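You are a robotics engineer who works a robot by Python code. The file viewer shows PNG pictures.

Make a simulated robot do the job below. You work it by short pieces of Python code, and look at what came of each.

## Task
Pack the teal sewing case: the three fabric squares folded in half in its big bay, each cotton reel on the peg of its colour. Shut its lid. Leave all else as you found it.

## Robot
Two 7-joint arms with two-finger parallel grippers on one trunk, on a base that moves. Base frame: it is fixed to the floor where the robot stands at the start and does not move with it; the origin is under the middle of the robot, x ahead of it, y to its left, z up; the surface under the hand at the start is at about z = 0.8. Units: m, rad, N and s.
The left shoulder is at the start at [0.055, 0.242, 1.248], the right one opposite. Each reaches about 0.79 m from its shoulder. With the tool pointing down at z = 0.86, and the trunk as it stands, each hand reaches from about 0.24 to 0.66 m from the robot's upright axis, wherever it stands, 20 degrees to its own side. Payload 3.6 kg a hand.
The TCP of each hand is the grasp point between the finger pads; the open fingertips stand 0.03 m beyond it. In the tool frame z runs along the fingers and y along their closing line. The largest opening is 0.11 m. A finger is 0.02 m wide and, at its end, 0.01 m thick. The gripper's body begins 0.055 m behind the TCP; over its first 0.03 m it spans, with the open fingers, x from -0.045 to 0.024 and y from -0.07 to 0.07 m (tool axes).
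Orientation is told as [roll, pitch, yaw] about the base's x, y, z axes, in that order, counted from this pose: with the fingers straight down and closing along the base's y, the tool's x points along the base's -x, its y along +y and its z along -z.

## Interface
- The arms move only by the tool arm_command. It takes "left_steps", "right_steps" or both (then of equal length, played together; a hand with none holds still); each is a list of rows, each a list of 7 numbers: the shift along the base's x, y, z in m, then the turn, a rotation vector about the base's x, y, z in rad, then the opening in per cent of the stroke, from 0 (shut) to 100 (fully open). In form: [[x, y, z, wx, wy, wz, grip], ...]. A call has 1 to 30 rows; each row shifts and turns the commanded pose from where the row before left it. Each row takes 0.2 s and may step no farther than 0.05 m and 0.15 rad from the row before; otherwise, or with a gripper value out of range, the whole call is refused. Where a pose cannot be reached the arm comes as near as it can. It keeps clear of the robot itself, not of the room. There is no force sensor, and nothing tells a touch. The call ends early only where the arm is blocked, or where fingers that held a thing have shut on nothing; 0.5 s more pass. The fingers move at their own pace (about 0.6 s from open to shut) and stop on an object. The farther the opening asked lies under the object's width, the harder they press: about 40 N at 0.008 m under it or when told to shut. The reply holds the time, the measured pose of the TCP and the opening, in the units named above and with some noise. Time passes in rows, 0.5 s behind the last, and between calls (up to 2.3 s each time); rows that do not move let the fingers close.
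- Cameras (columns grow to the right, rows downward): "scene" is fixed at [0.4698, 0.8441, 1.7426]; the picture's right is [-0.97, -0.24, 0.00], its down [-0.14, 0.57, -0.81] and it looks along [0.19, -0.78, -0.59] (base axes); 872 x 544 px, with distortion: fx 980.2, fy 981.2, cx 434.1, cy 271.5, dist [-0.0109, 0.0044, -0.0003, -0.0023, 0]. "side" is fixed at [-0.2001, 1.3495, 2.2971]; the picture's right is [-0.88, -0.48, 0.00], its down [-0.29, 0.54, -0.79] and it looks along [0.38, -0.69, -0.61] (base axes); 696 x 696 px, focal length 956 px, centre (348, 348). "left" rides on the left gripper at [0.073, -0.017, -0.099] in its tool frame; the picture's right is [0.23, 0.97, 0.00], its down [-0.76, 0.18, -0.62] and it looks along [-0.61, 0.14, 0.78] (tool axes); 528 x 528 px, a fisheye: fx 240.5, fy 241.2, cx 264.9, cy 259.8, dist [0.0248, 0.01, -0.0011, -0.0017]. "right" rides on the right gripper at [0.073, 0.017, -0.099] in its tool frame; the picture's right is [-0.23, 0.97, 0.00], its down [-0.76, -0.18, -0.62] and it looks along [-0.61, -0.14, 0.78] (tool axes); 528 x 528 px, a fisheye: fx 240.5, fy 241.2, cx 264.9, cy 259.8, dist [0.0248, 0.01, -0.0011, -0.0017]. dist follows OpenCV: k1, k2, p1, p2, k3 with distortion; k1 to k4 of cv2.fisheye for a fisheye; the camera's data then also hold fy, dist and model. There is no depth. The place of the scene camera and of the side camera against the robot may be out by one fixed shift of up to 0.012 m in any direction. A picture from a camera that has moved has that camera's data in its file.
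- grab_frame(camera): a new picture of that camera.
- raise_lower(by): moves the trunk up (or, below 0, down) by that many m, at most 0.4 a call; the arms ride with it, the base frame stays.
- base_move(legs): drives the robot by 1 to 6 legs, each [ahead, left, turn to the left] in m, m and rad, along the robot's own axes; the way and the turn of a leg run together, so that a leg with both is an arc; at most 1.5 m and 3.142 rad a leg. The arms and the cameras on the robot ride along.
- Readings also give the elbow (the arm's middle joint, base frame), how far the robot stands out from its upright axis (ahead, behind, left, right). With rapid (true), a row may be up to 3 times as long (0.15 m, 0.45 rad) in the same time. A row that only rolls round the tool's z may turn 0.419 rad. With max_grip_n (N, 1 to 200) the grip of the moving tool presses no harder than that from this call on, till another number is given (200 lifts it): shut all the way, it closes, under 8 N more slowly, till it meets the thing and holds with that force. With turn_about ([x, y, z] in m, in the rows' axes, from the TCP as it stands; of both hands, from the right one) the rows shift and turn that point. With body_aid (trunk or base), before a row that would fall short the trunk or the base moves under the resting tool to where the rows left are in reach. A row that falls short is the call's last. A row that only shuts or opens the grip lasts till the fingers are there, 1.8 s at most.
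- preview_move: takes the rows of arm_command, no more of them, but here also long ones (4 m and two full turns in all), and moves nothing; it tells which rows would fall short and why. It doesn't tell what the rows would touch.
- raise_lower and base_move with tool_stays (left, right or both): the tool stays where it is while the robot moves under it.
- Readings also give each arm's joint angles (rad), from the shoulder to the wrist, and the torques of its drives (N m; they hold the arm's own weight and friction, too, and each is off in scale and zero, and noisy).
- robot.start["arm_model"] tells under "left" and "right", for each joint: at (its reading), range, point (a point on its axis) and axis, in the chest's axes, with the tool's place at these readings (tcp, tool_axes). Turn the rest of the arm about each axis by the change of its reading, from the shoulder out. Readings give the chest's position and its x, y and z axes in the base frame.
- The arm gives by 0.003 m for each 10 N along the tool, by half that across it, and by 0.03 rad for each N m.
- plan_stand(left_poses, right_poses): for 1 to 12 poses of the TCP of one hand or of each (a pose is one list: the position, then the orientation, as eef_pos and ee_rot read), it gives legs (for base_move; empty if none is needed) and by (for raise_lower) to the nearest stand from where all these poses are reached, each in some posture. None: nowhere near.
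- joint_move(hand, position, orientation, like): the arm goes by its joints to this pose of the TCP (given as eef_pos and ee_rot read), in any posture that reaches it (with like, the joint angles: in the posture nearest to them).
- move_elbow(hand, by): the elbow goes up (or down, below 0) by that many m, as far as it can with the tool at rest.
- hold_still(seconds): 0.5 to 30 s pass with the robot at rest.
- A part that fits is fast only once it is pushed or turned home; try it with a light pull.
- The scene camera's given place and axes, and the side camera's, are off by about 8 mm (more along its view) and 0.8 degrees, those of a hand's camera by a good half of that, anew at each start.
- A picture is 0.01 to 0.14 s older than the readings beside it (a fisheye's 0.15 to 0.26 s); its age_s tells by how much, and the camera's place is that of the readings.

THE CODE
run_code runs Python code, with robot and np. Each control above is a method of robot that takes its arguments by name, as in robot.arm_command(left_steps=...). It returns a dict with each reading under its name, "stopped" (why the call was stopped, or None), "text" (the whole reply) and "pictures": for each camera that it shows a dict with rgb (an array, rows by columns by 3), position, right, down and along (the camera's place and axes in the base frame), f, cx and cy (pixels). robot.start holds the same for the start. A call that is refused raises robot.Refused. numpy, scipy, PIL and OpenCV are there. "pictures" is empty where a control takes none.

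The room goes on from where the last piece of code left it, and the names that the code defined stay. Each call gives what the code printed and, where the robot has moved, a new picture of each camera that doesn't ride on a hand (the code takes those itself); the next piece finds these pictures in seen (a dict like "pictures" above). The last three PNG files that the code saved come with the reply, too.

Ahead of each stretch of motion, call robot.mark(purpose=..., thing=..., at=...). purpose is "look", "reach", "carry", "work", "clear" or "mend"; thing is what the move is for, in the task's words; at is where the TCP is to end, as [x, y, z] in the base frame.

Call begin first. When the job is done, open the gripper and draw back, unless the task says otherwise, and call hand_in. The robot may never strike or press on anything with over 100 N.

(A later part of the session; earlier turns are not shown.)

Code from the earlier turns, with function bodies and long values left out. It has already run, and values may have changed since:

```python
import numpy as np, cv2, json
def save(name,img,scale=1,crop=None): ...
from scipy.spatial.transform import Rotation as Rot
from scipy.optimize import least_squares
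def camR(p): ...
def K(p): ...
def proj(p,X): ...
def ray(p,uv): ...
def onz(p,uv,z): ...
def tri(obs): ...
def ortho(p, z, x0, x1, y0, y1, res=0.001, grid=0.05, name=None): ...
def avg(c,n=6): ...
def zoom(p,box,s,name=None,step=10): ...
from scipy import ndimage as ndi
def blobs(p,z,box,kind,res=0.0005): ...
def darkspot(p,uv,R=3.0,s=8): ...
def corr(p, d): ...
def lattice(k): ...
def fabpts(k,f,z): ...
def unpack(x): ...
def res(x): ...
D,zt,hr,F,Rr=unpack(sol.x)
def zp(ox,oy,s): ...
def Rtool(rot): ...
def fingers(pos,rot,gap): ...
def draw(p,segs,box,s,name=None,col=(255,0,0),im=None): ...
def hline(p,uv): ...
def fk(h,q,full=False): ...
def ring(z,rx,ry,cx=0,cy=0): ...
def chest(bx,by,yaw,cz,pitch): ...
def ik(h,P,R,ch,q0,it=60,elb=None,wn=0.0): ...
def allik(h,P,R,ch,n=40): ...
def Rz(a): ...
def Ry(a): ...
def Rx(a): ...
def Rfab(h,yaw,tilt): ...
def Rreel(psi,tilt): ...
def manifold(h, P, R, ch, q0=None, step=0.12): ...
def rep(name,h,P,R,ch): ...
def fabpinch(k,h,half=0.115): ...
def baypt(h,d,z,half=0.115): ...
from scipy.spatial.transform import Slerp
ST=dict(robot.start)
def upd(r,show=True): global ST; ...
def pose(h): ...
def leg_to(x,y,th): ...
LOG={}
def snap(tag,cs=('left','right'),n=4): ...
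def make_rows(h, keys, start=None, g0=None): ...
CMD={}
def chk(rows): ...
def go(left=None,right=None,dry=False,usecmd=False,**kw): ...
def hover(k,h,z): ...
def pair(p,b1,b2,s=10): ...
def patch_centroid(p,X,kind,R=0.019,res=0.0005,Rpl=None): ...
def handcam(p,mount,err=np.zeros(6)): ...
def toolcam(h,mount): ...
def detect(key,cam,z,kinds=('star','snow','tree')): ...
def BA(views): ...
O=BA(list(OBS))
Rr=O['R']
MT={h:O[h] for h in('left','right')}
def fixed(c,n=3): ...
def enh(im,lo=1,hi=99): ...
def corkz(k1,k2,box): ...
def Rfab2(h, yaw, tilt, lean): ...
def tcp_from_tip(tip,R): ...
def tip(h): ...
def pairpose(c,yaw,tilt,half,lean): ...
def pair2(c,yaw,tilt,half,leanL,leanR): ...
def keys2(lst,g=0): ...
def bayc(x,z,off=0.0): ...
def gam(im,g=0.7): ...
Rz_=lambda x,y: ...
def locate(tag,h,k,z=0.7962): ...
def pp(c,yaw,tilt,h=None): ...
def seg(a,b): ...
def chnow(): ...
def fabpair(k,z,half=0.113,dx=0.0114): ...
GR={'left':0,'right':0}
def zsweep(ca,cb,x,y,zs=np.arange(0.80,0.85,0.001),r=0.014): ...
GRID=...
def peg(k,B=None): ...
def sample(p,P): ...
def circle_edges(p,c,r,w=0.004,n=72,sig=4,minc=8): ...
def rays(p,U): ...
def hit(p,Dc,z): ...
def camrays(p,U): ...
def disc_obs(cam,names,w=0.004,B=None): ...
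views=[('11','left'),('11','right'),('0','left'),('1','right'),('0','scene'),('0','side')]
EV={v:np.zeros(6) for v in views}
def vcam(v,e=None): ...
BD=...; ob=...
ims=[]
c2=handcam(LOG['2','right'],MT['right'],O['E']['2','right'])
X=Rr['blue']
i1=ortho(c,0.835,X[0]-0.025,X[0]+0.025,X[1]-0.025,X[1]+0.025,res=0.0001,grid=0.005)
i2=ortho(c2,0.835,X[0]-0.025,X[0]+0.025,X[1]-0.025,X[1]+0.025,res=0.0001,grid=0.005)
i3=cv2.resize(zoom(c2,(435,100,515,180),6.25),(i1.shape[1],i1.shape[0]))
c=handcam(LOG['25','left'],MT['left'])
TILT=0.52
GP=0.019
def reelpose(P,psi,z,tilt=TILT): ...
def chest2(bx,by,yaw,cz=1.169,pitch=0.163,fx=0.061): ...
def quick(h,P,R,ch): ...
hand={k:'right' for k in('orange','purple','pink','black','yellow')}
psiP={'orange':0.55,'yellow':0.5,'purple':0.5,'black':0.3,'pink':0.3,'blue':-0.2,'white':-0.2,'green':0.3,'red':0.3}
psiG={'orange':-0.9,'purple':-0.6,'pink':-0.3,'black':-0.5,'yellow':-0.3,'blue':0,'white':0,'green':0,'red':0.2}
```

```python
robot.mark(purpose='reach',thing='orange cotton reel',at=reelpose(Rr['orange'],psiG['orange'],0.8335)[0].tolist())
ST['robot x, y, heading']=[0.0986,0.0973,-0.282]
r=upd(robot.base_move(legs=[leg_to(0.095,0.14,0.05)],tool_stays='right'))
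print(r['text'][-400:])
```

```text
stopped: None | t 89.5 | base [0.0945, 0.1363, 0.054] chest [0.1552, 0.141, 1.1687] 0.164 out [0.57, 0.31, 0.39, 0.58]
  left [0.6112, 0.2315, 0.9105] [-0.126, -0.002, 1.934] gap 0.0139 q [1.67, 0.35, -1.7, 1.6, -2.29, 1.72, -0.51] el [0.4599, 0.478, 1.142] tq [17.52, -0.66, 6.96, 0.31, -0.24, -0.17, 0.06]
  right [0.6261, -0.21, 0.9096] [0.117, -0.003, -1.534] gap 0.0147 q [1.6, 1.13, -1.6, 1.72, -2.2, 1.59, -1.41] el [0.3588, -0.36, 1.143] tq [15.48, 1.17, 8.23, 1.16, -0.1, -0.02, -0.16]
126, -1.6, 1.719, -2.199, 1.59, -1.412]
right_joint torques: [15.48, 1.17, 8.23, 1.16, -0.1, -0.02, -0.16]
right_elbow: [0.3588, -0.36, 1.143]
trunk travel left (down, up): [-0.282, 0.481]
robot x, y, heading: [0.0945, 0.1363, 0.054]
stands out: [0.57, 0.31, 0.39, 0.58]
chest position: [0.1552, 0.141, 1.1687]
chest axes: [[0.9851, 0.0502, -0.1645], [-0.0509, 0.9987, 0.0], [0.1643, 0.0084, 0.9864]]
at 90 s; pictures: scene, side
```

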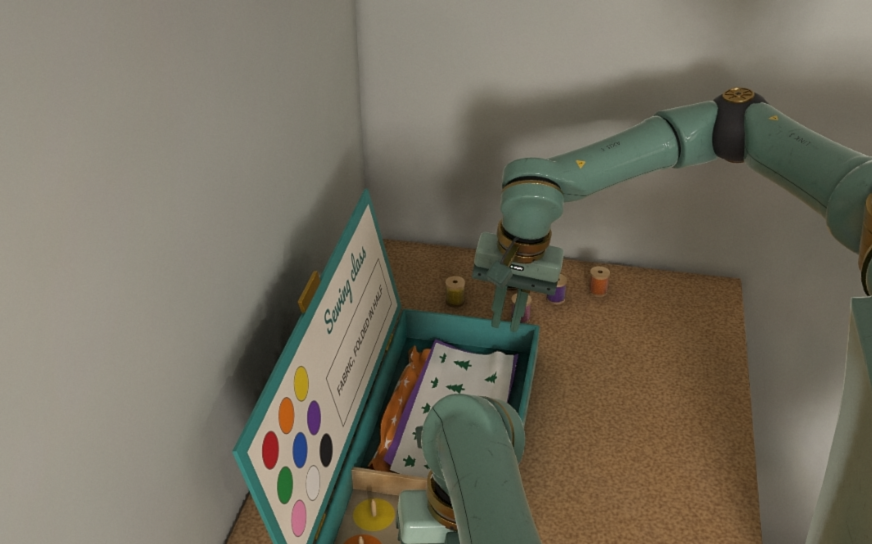

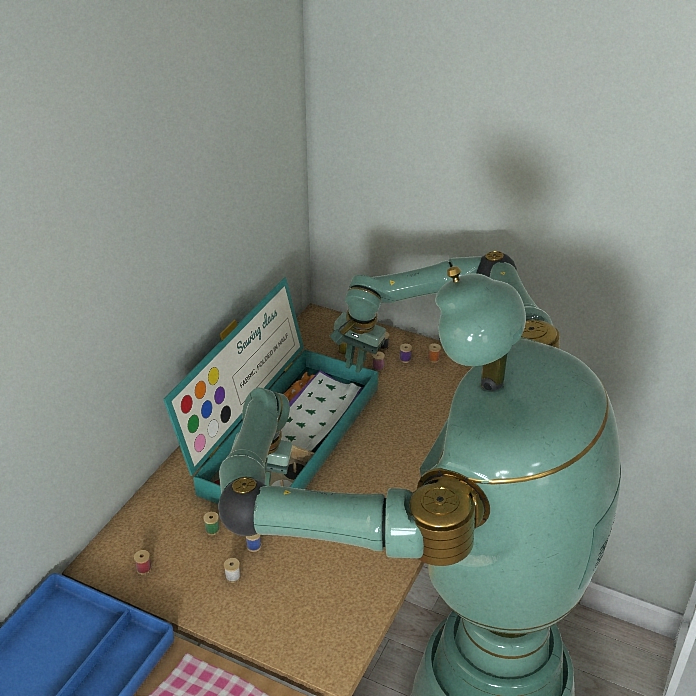

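```python
ch=chnow()
for k,ps_ in(('orange',-0.9),('orange',-0.6),('orange',-0.4),('purple',-0.3),('black',-0.2),('pink',0),('yellow',0)):
    s=quick('right',*reelpose(Rr[k],ps_,0.834),ch);print(k,ps_,None if s is None else (s[0].round(2),s[1].round(3)))
psiG.update(orange=-0.7,purple=-0.4,black=-0.3,pink=-0.1,yellow=-0.1)
OPEN=42
def via(h,target,frac,pos):
    R0_=pose(h)[1];R=Slerp([0,1],Rot.from_matrix([R0_,target[1]]))(frac).as_matrix();return np.array(pos,float),R
tR=reelpose(Rr['orange'],psiG['orange'],0.875);tL=reelpose(Rr['red'],psiG['red'],0.875)
KR=[(10,*via('right',tR,0.5,[0.565,-0.325,0.915]),OPEN),(20,*tR,OPEN)]
KL=[(10,*via('left',tL,0.5,[0.675,0.36,0.915]),OPEN),(20,*tL,OPEN)]
r=go(KL,KR)
pl,pr=snap('30',n=4)
save('a.png',np.hstack([zoom(pl,(60,0,480,400),1.7,step=20),zoom(pr,(60,0,480,400),1.7,step=20)]))
```

```text
orange -0.9 (array([ 1.48,  1.63, -1.83,  1.91, -2.66,  1.18,  1.26]), array([ 0.211, -0.412,  1.156]))
orange -0.6 (array([ 1.2 ,  1.7 , -1.6 ,  1.91, -2.54,  0.89,  1.04]), array([ 0.193, -0.413,  1.17 ]))
orange -0.4 (array([ 1.05,  1.73, -1.49,  1.88, -2.38,  0.7 ,  0.84]), array([ 0.188, -0.412,  1.181]))
purple -0.3 (array([ 1.13,  1.56, -1.45,  1.78, -2.35,  0.82,  0.67]), array([ 0.231, -0.409,  1.15 ]))
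black -0.2 (array([ 1.17,  1.35, -1.37,  1.41, -2.09,  0.84,  0.23]), array([ 0.285, -0.393,  1.12 ]))
pink 0 (array([ 1.13,  1.42, -1.37,  1.72, -2.22,  0.83,  0.32]), array([ 0.267, -0.4  ,  1.128]))
yellow 0 (array([ 1.3 ,  1.1 , -1.4 ,  1.17, -1.99,  0.9 , -0.07]), array([ 0.354, -0.355,  1.098]))
{'left_steps': (20, np.float64(0.0168), np.float64(0.09)), 'right_steps': (20, np.float64(0.0152), np.float64(0.142))}
stopped: None | t 94.0 | base [0.0945, 0.1363, 0.054] chest [0.1551, 0.1408, 1.169] 0.164 out [0.68, 0.31, 0.5, 0.62]
  left [0.7374, 0.4548, 0.8911] [-0.004, 0.52, -2.946] gap 0.0458 q [1.39, 0.71, -1.37, 1.4, -2.62, 1.36, 0.52] el [0.3939, 0.578, 1.085] tq [17.94, 1.5, 6.97, 1.38, -0.3, -0.5, 0.03]
  right [0.5126, -0.4222, 0.8913] [0.0, 0.52, 2.44] gap 0.0458 q [1.43, 1.74, -1.68, 1.97, -2.53, 1.12, 0.97] el [0.179, -0.4131, 1.1701] tq [5.64, 2.74, 7.55, 1.06, -0.35, -0.18, -0.23]
{"left joints allow a turn about the tool's z of": [4.014, -2.618], "right joints allow a turn about the tool's z of": [2.094, -4.014]} []
at 94 s; pictures: scene, side, a.png
```

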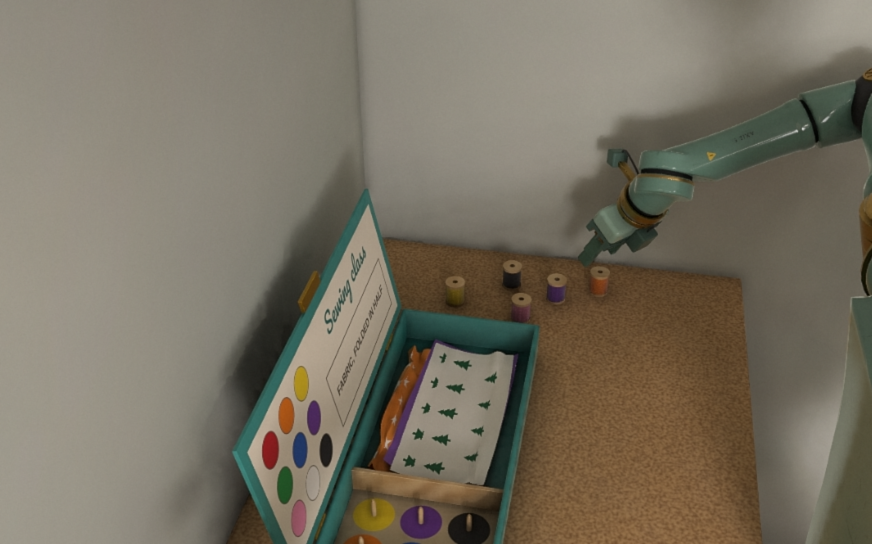

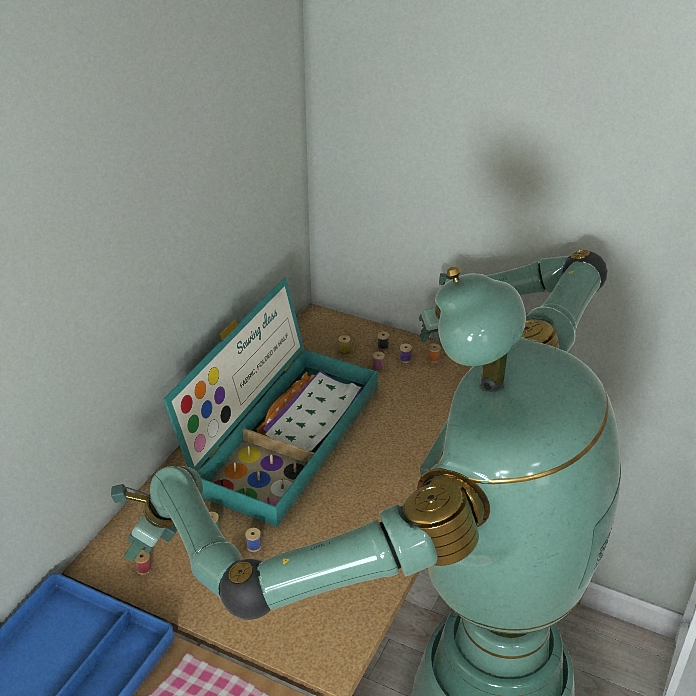

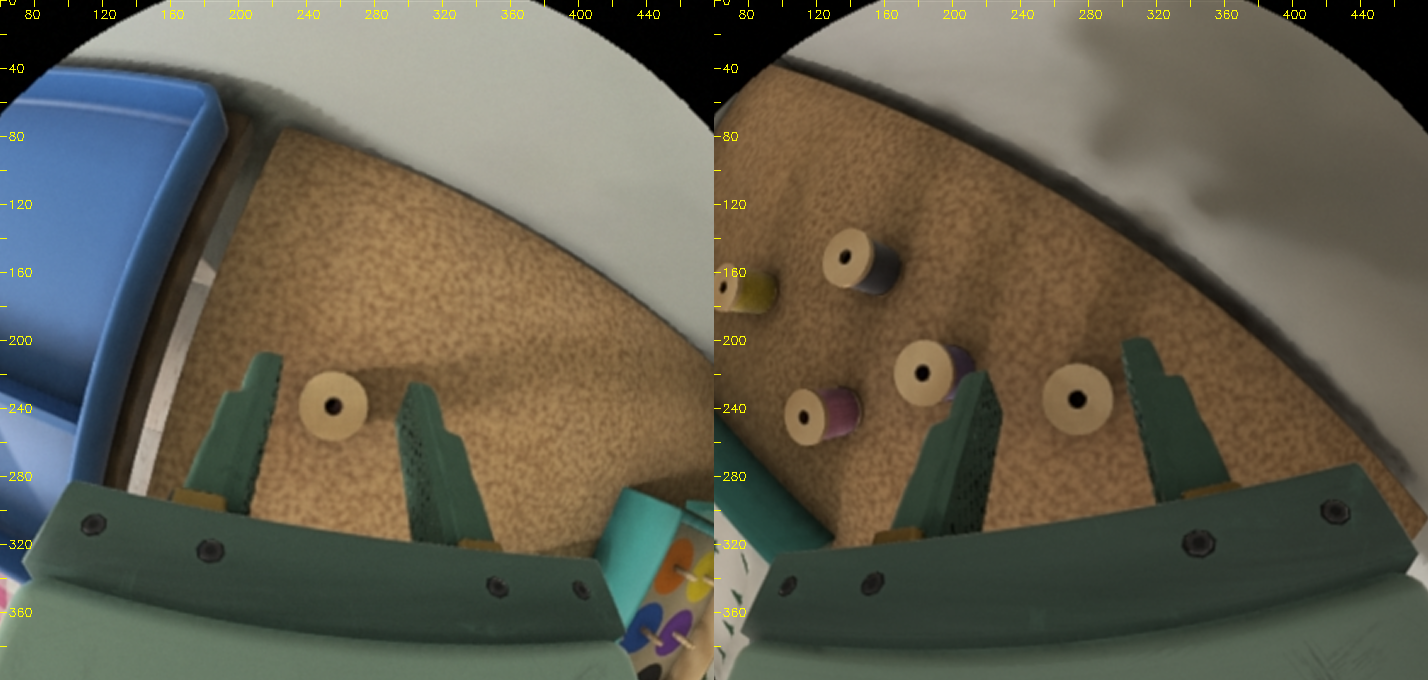

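```python
ps_=[robot.grab_frame(camera='right')['pictures']['right'] for i in range(4)]
print([p['position'] for p in ps_],[p['along'] for p in ps_])
def find_top(cam,X0,z0,search=0.009,show=None):
    # centre of the reel's top face: hole first, then the edges of hole and flange
    im=ortho(cam,z0,X0[0]-0.03,X0[0]+0.03,X0[1]-0.03,X0[1]+0.03,res=0.0003,grid=0).astype(np.float32).mean(2)
    s=cv2.GaussianBlur(im,(0,0),0.002/0.0003)-cv2.GaussianBlur(im,(0,0),0.006/0.0003)
    rr,cc=np.mgrid[:im.shape[0],:im.shape[1]];n=im.shape[0]/2
    s[np.hypot(rr-n,cc-n)*0.0003>search]=1e9;r_,c_=np.unravel_index(np.argmin(s),s.shape)
    X=np.array([X0[0]+0.03-r_*0.0003,X0[1]+0.03-c_*0.0003,z0])
    for w in(0.003,0.002):
        eo=circle_edges(cam,X,0.015,w,n=96,minc=18);ei=circle_edges(cam,X,0.004,0.002,n=48,minc=25)
        eo=[e for e in eo if e[1].sum()>e[2].sum() or e[1][0]-e[1][2]>e[2][0]-e[2][2]+15]
        do=camrays(cam,[e[0] for e in eo]);di=camrays(cam,[e[0] for e in ei])
        def rs(x): return np.r_[(np.linalg.norm(hit(cam,do,x[2])[:,:2]-x[:2],axis=1)-RF)/0.00015,(np.linalg.norm(hit(cam,di,x[2])[:,:2]-x[:2],axis=1)-x[3])/0.0002,(x[2]-z0)/0.004]
        so=least_squares(rs,np.r_[X,0.004],loss='cauchy',x_scale=0.001);X=so.x[:3]
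    if show is not None:
        v=ortho(cam,X[2],X[0]-0.03,X[0]+0.03,X[1]-0.03,X[1]+0.03,res=0.00012,grid=0)
        for P in hit(cam,np.vstack([do,di]),X[2]): cv2.circle(v,(int((X[1]+0.03-P[1])/0.00012),int((X[0]+0.03-P[0])/0.00012)),1,(255,0,0),-1)
        cv2.circle(v,(250,250),int(RF/0.00012),(0,255,255),1);show.append(v[:500,:500])
    return X,so.x[3],float(np.median(np.abs(so.fun))),len(eo)
RF=0.015
sh=[]
XL=find_top(handcam(pl,MT['left']),Rr['red'],0.835,show=sh);XR=find_top(handcam(pr,MT['right']),Rr['orange'],0.835,show=sh)
print(XL,Rr['red']);print(XR,Rr['orange'])
save('a.png',np.hstack(sh))
```

```text
[array([ 0.5128, -0.4455,  1.0135]), array([ 0.5128, -0.4455,  1.0135]), array([ 0.5128, -0.4455,  1.0135]), array([ 0.5128, -0.4455,  1.0135])] [array([-0.0153,  0.1989, -0.9799]), array([-0.0153,  0.1989, -0.9799]), array([-0.0153,  0.1989, -0.9799]), array([-0.0153,  0.1989, -0.9799])]
(array([0.7442, 0.456 , 0.8388]), np.float64(0.003782271565127755), 0.6577809741554683, 96) [0.7464 0.4565 0.8341]
(array([ 0.5148, -0.4279,  0.8355]), np.float64(0.0037822281687786004), 0.5359313962734319, 96) [ 0.5199 -0.4279  0.8341]
at 94 s; pictures: a.png
```

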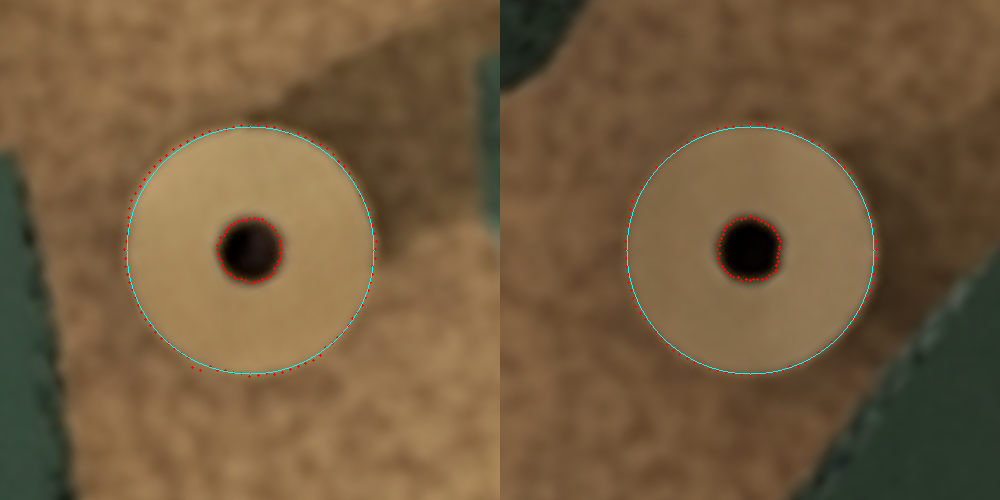

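```python
import inspect
pl,pr,ps=snap('31',('left','right','scene'),n=6)
save('a.png',np.hstack([pl['rgb'],pr['rgb']]),1.5)
save('b.png',ps['rgb'],1.6)
sh=[]
for h,p,X0 in(('left',pl,[0.7442,0.456,0.8388]),('right',pr,[0.5148,-0.4279,0.8355])):
    cam=handcam(p,MT[h]);print(h,find_top(cam,np.array(X0),X0[2],show=sh),cam['position'])
save('c.png',np.hstack(sh))
upd(ST)
```

```text
left (array([0.7442, 0.456 , 0.8386]), np.float64(0.0037860813042216554), 0.5796386815645876, 96) [0.7516 0.4731 1.0153]
right (array([ 0.5148, -0.4279,  0.8354]), np.float64(0.0037803825601831604), 0.5117994548993281, 96) [ 0.511  -0.443   1.0071]
stopped: None | t 94.0 | base [0.0945, 0.1363, 0.054] chest [0.1551, 0.1408, 1.169] 0.164 out [0.68, 0.31, 0.5, 0.62]
  left [0.7374, 0.4548, 0.8911] [-0.004, 0.52, -2.946] gap 0.0458 q [1.39, 0.71, -1.37, 1.4, -2.62, 1.36, 0.52] el [0.3939, 0.578, 1.085] tq [17.94, 1.5, 6.97, 1.38, -0.3, -0.5, 0.03]
  right [0.5126, -0.4222, 0.8913] [0.0, 0.52, 2.44] gap 0.0458 q [1.43, 1.74, -1.68, 1.97, -2.53, 1.12, 0.97] el [0.179, -0.4131, 1.1701] tq [5.64, 2.74, 7.55, 1.06, -0.35, -0.18, -0.23]
at 94 s; pictures: a.png, b.png, c.png
```

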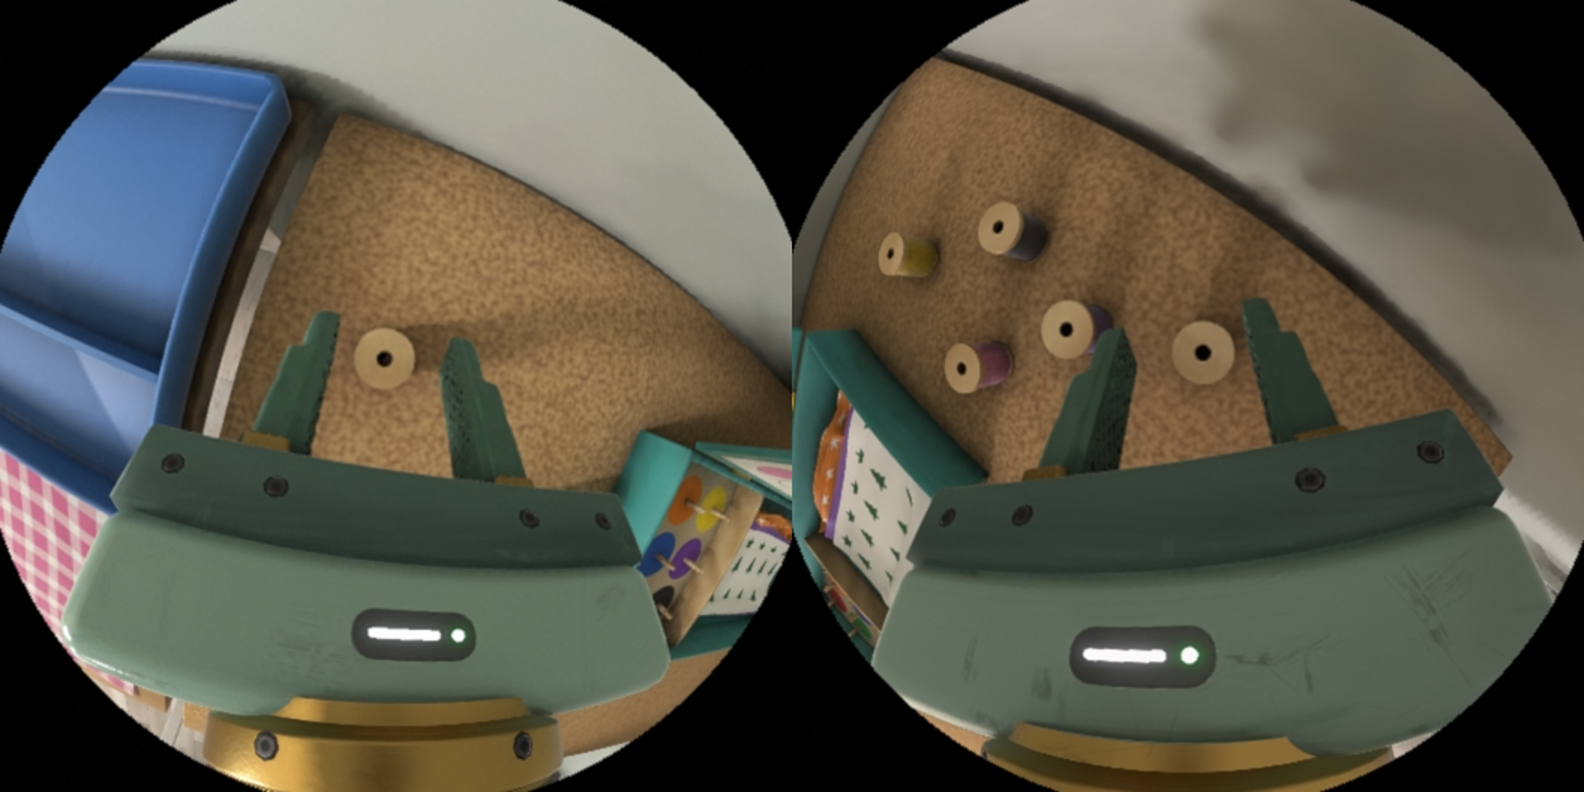

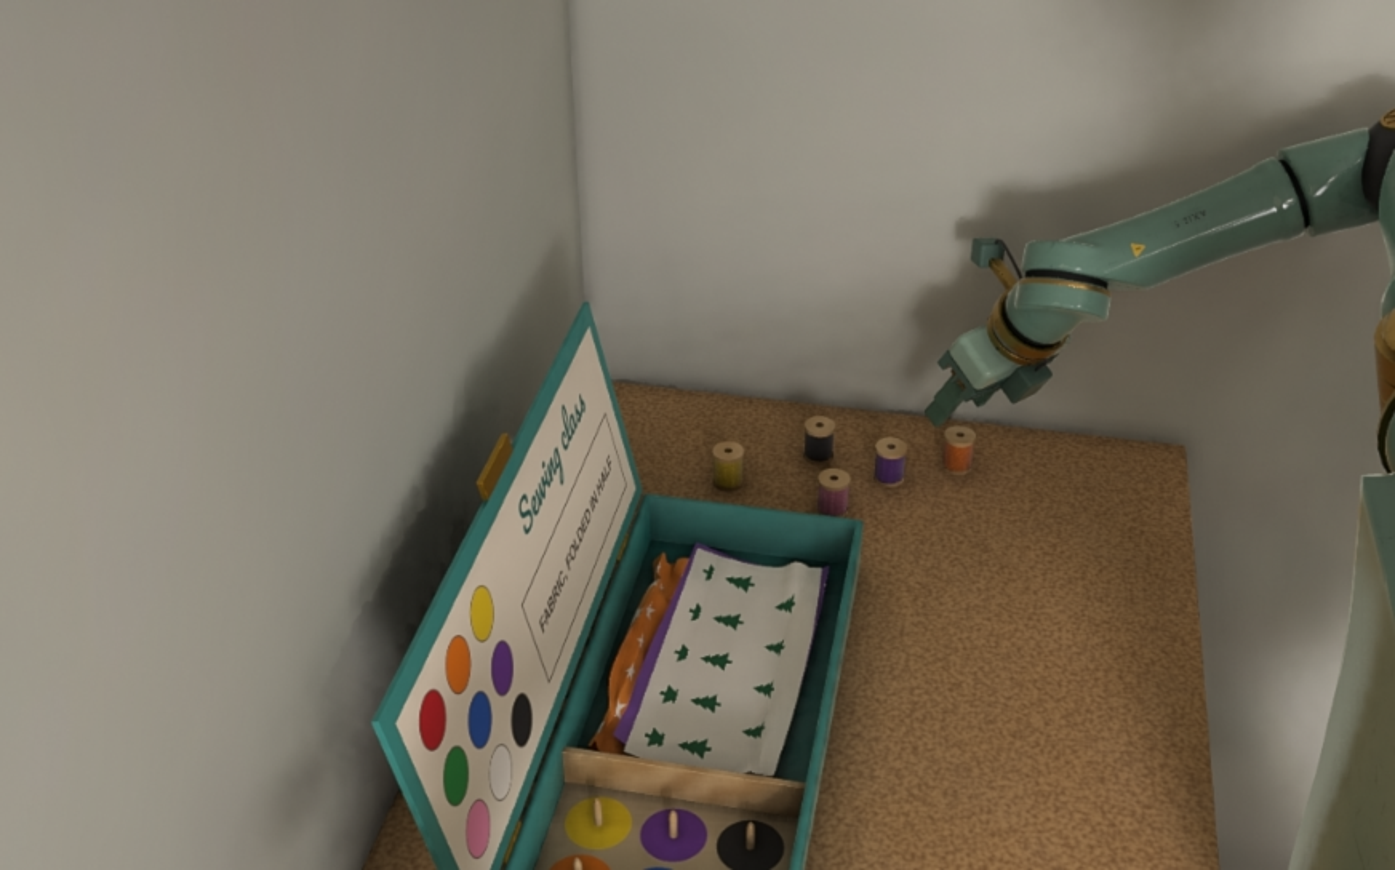

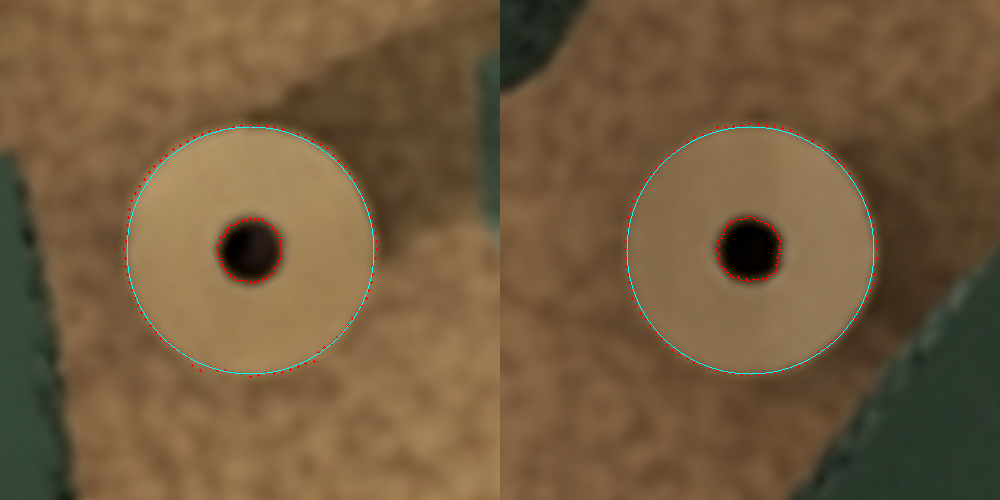

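```python
XL=np.array([0.7442,0.456,0.8386]);XR=np.array([0.5148,-0.4279,0.8354])
tl=reelpose(XL,psiG['red'],0.8355);tr=reelpose(XR,psiG['orange'],0.8335)
robot.mark(purpose='reach',thing='red and orange cotton reels',at=[float(v) for v in tl[0]])
GH=22
r=go([(4,*tl,42),(5,*tl,40),(7,*tl,GH)],[(4,*tr,42),(5,*tr,40),(7,*tr,GH)],usecmd=True)
pl,pr=snap('32',n=6)
save('a.png',np.hstack([pl['rgb'],pr['rgb']]),1.5)
sh=[]
for h,p,X0 in(('left',pl,XL),('right',pr,XR)):
    cam=handcam(p,MT[h]);o=find_top(cam,np.array(X0),X0[2],show=sh);print(h,o,'in tool',p['Rt'].T@(o[0]-p['tcp']))
save('c.png',np.hstack(sh))
```

```text
{'left_steps': (7, np.float64(0.0133), np.float64(0.0)), 'right_steps': (7, np.float64(0.014), np.float64(0.0))}
stopped: None | t 96.2 | base [0.0945, 0.1363, 0.054] chest [0.1552, 0.1408, 1.169] 0.164 out [0.68, 0.31, 0.49, 0.62]
  left [0.7348, 0.4545, 0.8513] [-0.005, 0.518, -2.946] gap 0.0288 q [1.31, 0.69, -1.37, 1.35, -2.64, 1.28, 0.56] el [0.391, 0.5719, 1.0651] tq [17.7, 1.62, 6.66, 1.97, -0.44, -0.46, 0.11]
  right [0.5073, -0.4215, 0.8498] [0.002, 0.52, 2.444] gap 0.0279 q [1.37, 1.69, -1.76, 1.93, -2.6, 1.0, 1.12] el [0.192, -0.413, 1.1641] tq [6.41, 3.59, 6.99, 1.55, -0.38, -0.09, -0.15]
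{"left joints allow a turn about the tool's z of": [4.014, -2.618], "right joints allow a turn about the tool's z of": [1.92, -4.189]} []
left (array([0.7429, 0.4562, 0.8372]), np.float64(0.0038456954486035594), 0.39290481675478456, 39) in tool [ 0.0002 -0.      0.0164]
right (array([ 0.5144, -0.4277,  0.8357]), np.float64(0.0038812925354535957), 0.43461146764290964, 78) in tool [0.0012 0.0002 0.017 ]
at 96 s; pictures: scene, side, a.png, c.png
```

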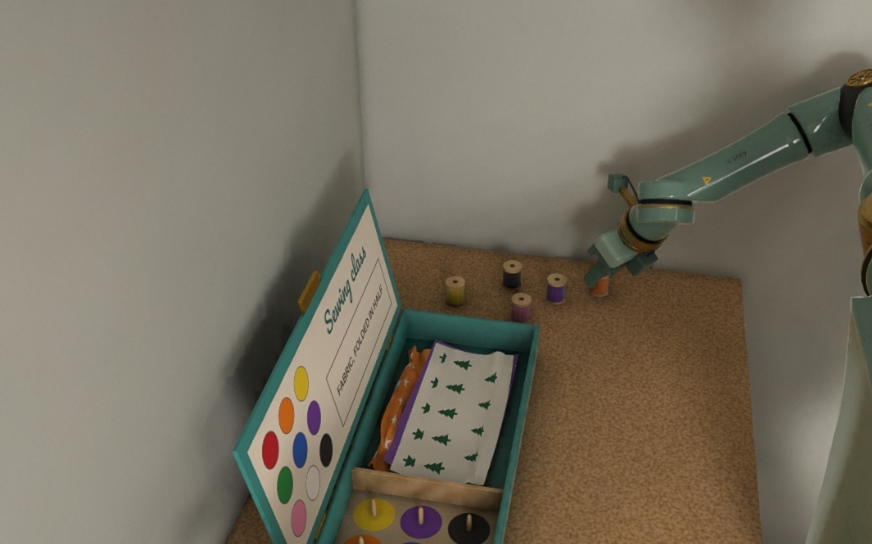

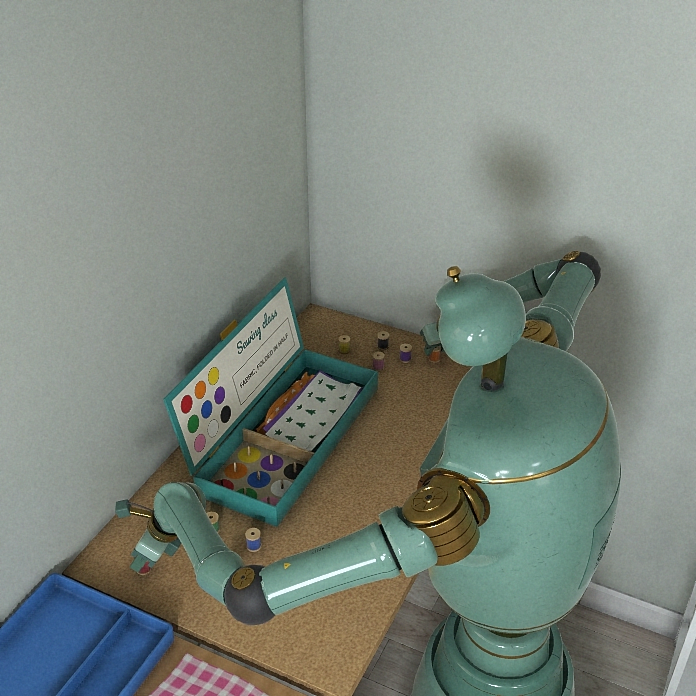

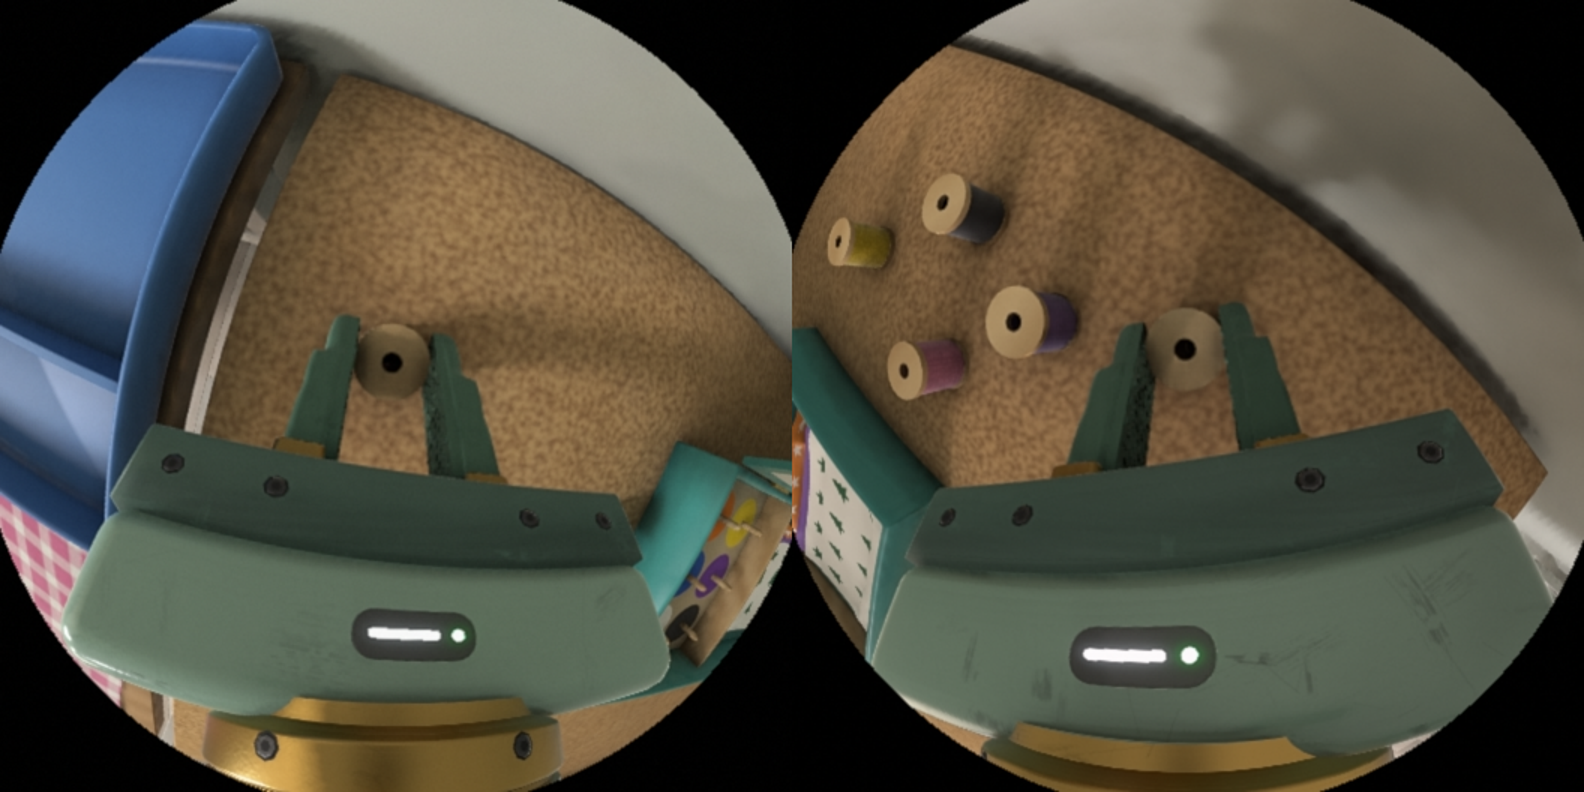

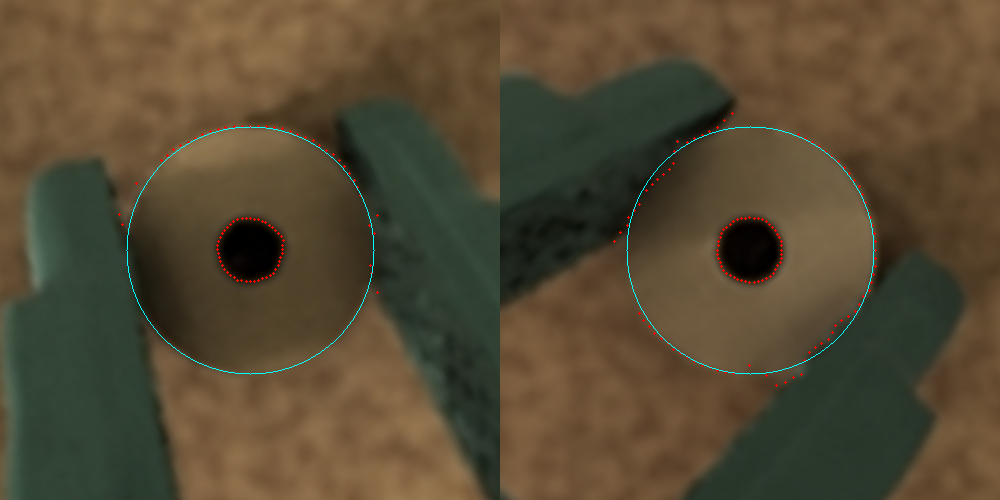

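```python
OFF={'left':np.array([0.0002,0,0.0164]),'right':np.array([0.0012,0.0002,0.017])}
HELD={'left':'red','right':'orange'}
LOC={k:v.copy() for k,v in Rr.items()}   # top centres of the standing reels
for k in LOC: LOC[k][2]=0.835
AX=Rreel(0,TILT).T@np.array([0,0,-1.])  # reel axis (down) in the tool
def tp(h,P,psi,off=None):
    R=Rreel(psi,TILT);return np.array(P,float)-R@(OFF[h] if off is None else off),R
def boxpts(x0,x1,y0,y1,z0,z1,n=4):
    return np.array([[x,y,z] for x in np.linspace(x0,x1,n) for y in np.linspace(y0,y1,n) for z in np.linspace(z0,z1,n)])
def handpts(h,gap):
    g=gap/2;o={}
    o['finger']=np.vstack([boxpts(-.01,.01,s*g,s*(g+.0098),.003,.032) for s in(1,-1)]+[boxpts(-.011,.011,s*g,s*(g+.015),-.055,.003,6) for s in(1,-1)])
    cy=-.017 if h=='left' else .017
    o['body']=np.vstack([boxpts(-.045,.024,-.07,.07,-.085,-.055,7),boxpts(-.045,.045,-.05,.05,-.22,-.085,6),boxpts(.052,.1,cy-.025,cy+.025,-.135,-.085)])
    return o
def reelpts(off):
    e1=np.array([0,1.,0]);e2=np.cross(AX,e1);a=np.arange(16)*np.pi/8
    return np.vstack([off+AX*d+0.015*(np.outer(np.cos(a),e1)+np.outer(np.sin(a),e2)) for d in(0,.013,.026,.039)])
def sdbox(Q,lo,hi):
    d=np.maximum(np.array(lo)-Q,Q-np.array(hi));return np.linalg.norm(np.maximum(d,0),axis=1)+np.minimum(d.max(1),0)
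def sdcyl(P,c,r,z0,z1):
    d=np.c_[np.linalg.norm(P[:,:2]-c[:2],axis=1)-r,np.maximum(z0-P[:,2],P[:,2]-z1)];return np.linalg.norm(np.maximum(d,0),axis=1)+np.minimum(d.max(1),0)
def obst(P,skip=()):
    Q=(P-np.r_[BD[:2],0])@Rz(BD[3]);o={}
    o['front']=sdbox(Q,[-.0985,-.3985,.79],[-.0925,.0945,.856]);o['back']=sdbox(Q,[.0945,-.3985,.79],[.106,.0945,.86])
    o['leftw']=sdbox(Q,[-.0985,.0885,.79],[.1015,.0945,.856]);o['rightw']=sdbox(Q,[-.0985,-.3985,.79],[.1015,-.3925,.856])
    o['div']=sdbox(Q,[-.0985,-.0955,.79],[.1015,-.0895,.834])
    L=(Q-[.107,0,.865])@Ry(0.2012);o['lid']=sdbox(L,[-.004,-.3985,-.01],[.012,.1,.2])
    o['wall']=P[:,1]+0.535-0.0356*(P[:,0]-0.2)
    for k,c in LOC.items():
        if k not in skip: o[k]=sdcyl(P,c,.015,c[2]-.039,c[2])
    return o
def clear(h,keys,held=None,skip=(),show=0.02,start=None):
    rows=make_rows(h,keys,start=CMD[h] if start is None else start);p,R=CMD[h] if start is None else start;best={};g0=GR[h]
    skip=tuple(skip)+tuple(k for k in HELD.values() if k)
    for i,w in enumerate(rows):
        for s in range(3):
            p=p+np.array(w[:3])/3;R=Rot.from_rotvec(np.array(w[3:6])/3).as_matrix()@R
            g=max(g0+(w[6]-g0)*(s+1)/3,26 if held else 0)*0.0011;B=handpts(h,g)
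            if held: B['reel']=reelpts(OFF[h])
            for n,X in B.items():
                for k,d in obst(p+X@R.T,skip).items():
                    if d.min()<best.get((n,k),(9,))[0]: best[n,k]=(round(float(d.min()),4),i+1)
        g0=w[6]
    print(h,'clearances',{k:v for k,v in sorted(best.items(),key=lambda x:x[1]) if v[0]<show})
def K(i,h,P,psi,g,off=None): return (i,*tp(h,P,psi,off),g)
EO={'left':np.array([-0.002,0,0.002]),'right':np.array([-0.003,0,0.001])}
H=peg('red')+EO['left'];H[2]=0.879
kl=[K(3,'left',[0.742,0.44,0.893],0.21,GH),K(6,'left',[0.734,0.315,0.918],0.26,GH),K(9,'left',[H[0],H[1]+0.008,0.910],0.3,GH),K(12,'left',H,0.3,GH)]
kr=[K(3,'right',[0.515,-0.415,0.89],-0.62,GH),K(7,'right',[0.555,-0.27,0.925],-0.12,GH),K(12,'right',[0.62,-0.10,0.925],0.35,GH)]
clear('left',kl,True);clear('right',kr,True)
go(kl,kr,usecmd=True,dry=True)
```

```text
left clearances {('finger', 'leftw'): (0.0101, 12), ('reel', 'leftw'): (0.0144, 11), ('finger', 'back'): (0.0191, 12)}
right clearances {}
{'left_steps': (12, np.float64(0.0509), np.float64(0.02)), 'right_steps': (12, np.float64(0.0464), np.float64(0.152))}
PREVIEW: every row is in reach
at 96 s; pictures: scene, side
```

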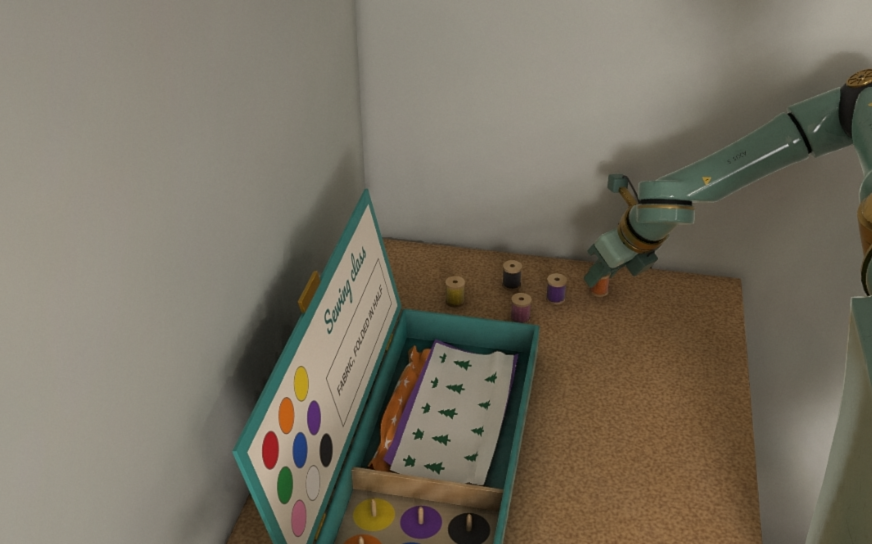

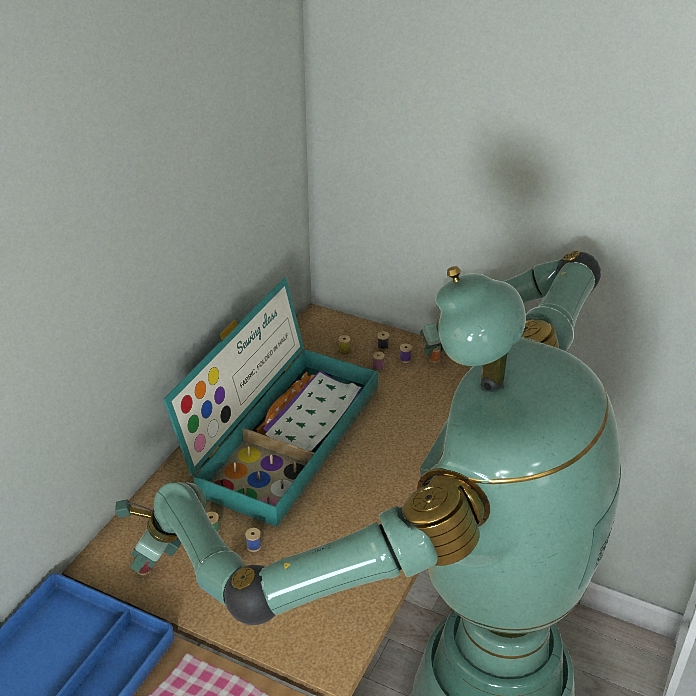

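```python
kl=[K(3,'left',[0.742,0.44,0.893],0.21,GH),K(7,'left',[0.734,0.305,0.918],0.26,GH),K(10,'left',[H[0],H[1]+0.008,0.910],0.3,GH),K(13,'left',H,0.3,GH)]
kr=[K(3,'right',[0.515,-0.415,0.89],-0.62,GH),K(8,'right',[0.575,-0.245,0.925],-0.06,GH),K(13,'right',[0.655,-0.07,0.925],0.4,GH)]
clear('left',kl,True);clear('right',kr,True)
robot.mark(purpose='carry',thing='red reel to its peg (orange reel follows)',at=[float(v) for v in kl[-1][1]])
r=go(kl,kr,usecmd=True)
pl,pr=snap('33',n=8)
save('a.png',np.hstack([pl['rgb'],pr['rgb']]),1.5)
```

```text
left clearances {('finger', 'leftw'): (0.0101, 13), ('reel', 'leftw'): (0.0144, 12), ('finger', 'back'): (0.0191, 13)}
right clearances {}
{'left_steps': (13, np.float64(0.0422), np.float64(0.016)), 'right_steps': (13, np.float64(0.0461), np.float64(0.134))}
stopped: None | t 99.4 | base [0.0944, 0.1363, 0.054] chest [0.1554, 0.1404, 1.168] 0.165 out [0.66, 0.31, 0.32, 0.56]
  left [0.723, 0.2011, 0.893] [-0.004, 0.517, -2.844] gap 0.0288 q [1.65, 0.1, -1.81, 1.22, -2.53, 1.48, 1.09] el [0.4732, 0.404, 1.1319] tq [18.86, -0.69, 5.82, -0.42, -0.56, -0.26, 0.05]
  right [0.6459, -0.074, 0.9389] [0.0, 0.524, -2.744] gap 0.0279 q [1.52, 1.02, -1.51, 1.99, -2.42, 1.29, 0.36] el [0.3838, -0.3408, 1.1272] tq [14.83, 1.93, 8.68, 2.38, -0.33, -0.27, -0.15]
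{"left joints allow a turn about the tool's z of": [4.363, -2.094], "right joints allow a turn about the tool's z of": [3.142, -3.84]} []
at 99 s; pictures: scene, side, a.png
```

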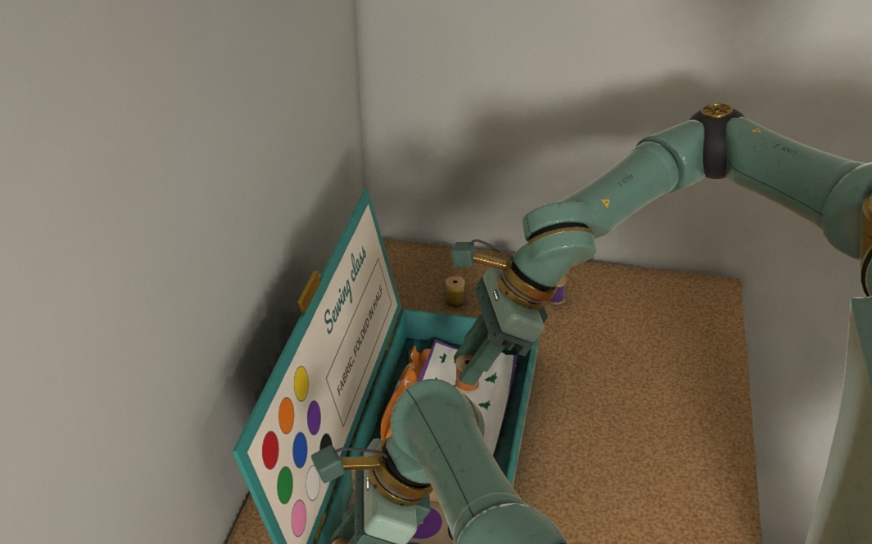

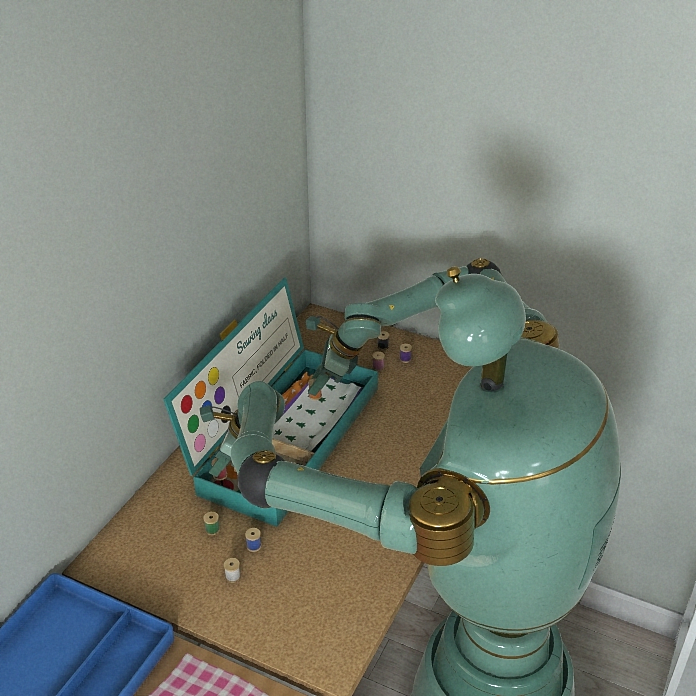

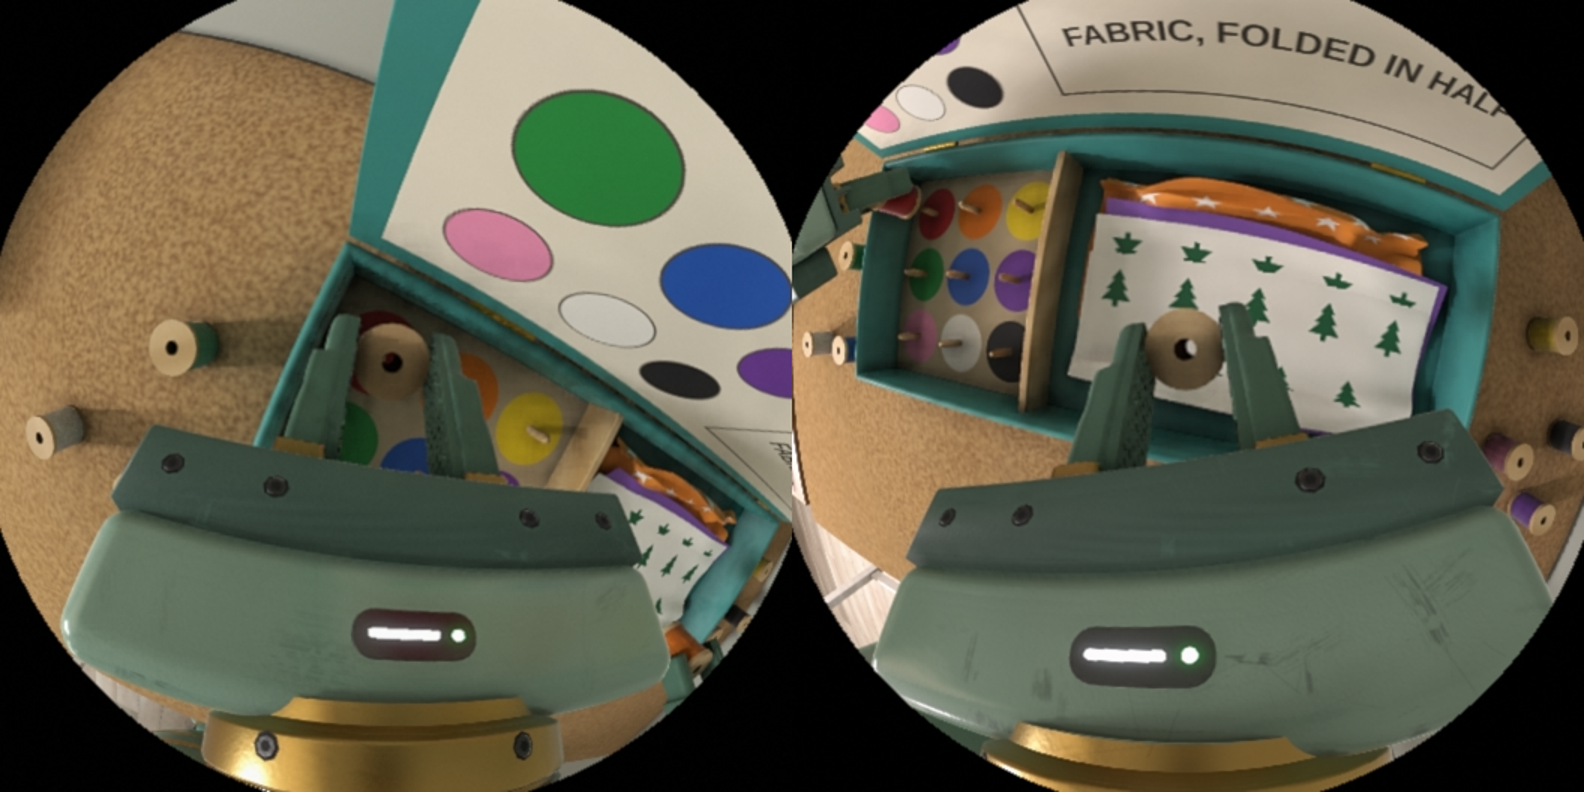

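```python
def board_fit(p,names=None,show=None,e0=np.zeros(3),its=(0.006,0.003,0.002)):
    h=p['cam'];names=list(GRID) if names is None else names;err=np.r_[e0,0,0,0]
    for w in its:
        cam=handcam(p,MT[h],err);ob=disc_obs(cam,names,w);dc={k:camrays(cam,U) for k,U in ob.items()}
        def rs(x):
            c=handcam(p,MT[h],x)
            return np.r_[np.concatenate([(np.linalg.norm(hit(c,d,BD[2])[:,:2]-peg(k)[:2],axis=1)-BD[6])/0.0003 for k,d in dc.items()]),x[:3]/0.004,x[3:]/0.006]
        so=least_squares(rs,err,loss='cauchy',x_scale=0.001);err=so.x
    cam=handcam(p,MT[h],err)
    print(' err',np.round(err,4),{k:len(v) for k,v in ob.items()},'med',np.median(np.abs(so.fun)).round(2),'inl',(np.abs(so.fun)<2).sum())
    if show is not None:
        v=gam(ortho(cam,BD[2],0.575,0.78,0.05,0.245,res=0.0003,grid=0))
        for k in GRID:
            P=peg(k);cv2.circle(v,(int((0.245-P[1])/0.0003*16),int((0.78-P[0])/0.0003*16)),int(BD[6]/0.0003*16),(0,255,255),1,cv2.LINE_AA,4)
            T=onz(cam,proj(cam,[P[0],P[1],0.830])[0],BD[2]);cv2.drawMarker(v,(int((0.245-T[1])/0.0003),int((0.78-T[0])/0.0003)),(255,0,255),cv2.MARKER_CROSS,9,1)
        for k,d in dc.items():
            for P in hit(cam,d,BD[2]): cv2.circle(v,(int((0.245-P[1])/0.0003),int((0.78-P[0])/0.0003)),1,(255,0,0),-1)
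        show.append(v)
    return err,cam
sh=[];eL,cL=board_fit(pl,['red','orange','yellow','green','blue','purple'],show=sh);eR,cR=board_fit(pr,show=sh)
save('a.png',np.hstack(sh),1.2)
sh=[]
for h,p in(('left',pl),('right',pr)):
    cam=handcam(p,MT[h]);X0=p['tcp']+p['Rt']@OFF[h];o=find_top(cam,X0,X0[2],show=sh);print(h,o,'in tool',p['Rt'].T@(o[0]-p['tcp']))
save('c.png',gam(np.hstack(sh)),1.4)
```

```text
 err [ 0.0029 -0.0005 -0.0025  0.0062 -0.0011  0.0001] {'red': 11, 'yellow': 36, 'blue': 15} med 0.63 inl 60
 err [0.0026 0.0009 0.0015 0.0076 0.0001 0.0035] {'red': 58, 'orange': 19, 'yellow': 26, 'blue': 57, 'purple': 47, 'pink': 53, 'white': 71, 'black': 41} med 0.73 inl 352
left (array([0.731 , 0.2037, 0.8793]), np.float64(0.003892779178129445), 0.4773261521823919, 58) in tool [ 0.0005 -0.      0.0161]
right (array([ 0.6547, -0.0703,  0.924 ]), np.float64(0.003963995055828392), 0.6545593291473879, 53) in tool [ 0.0008 -0.      0.0176]
at 99 s; pictures: a.png, c.png
```

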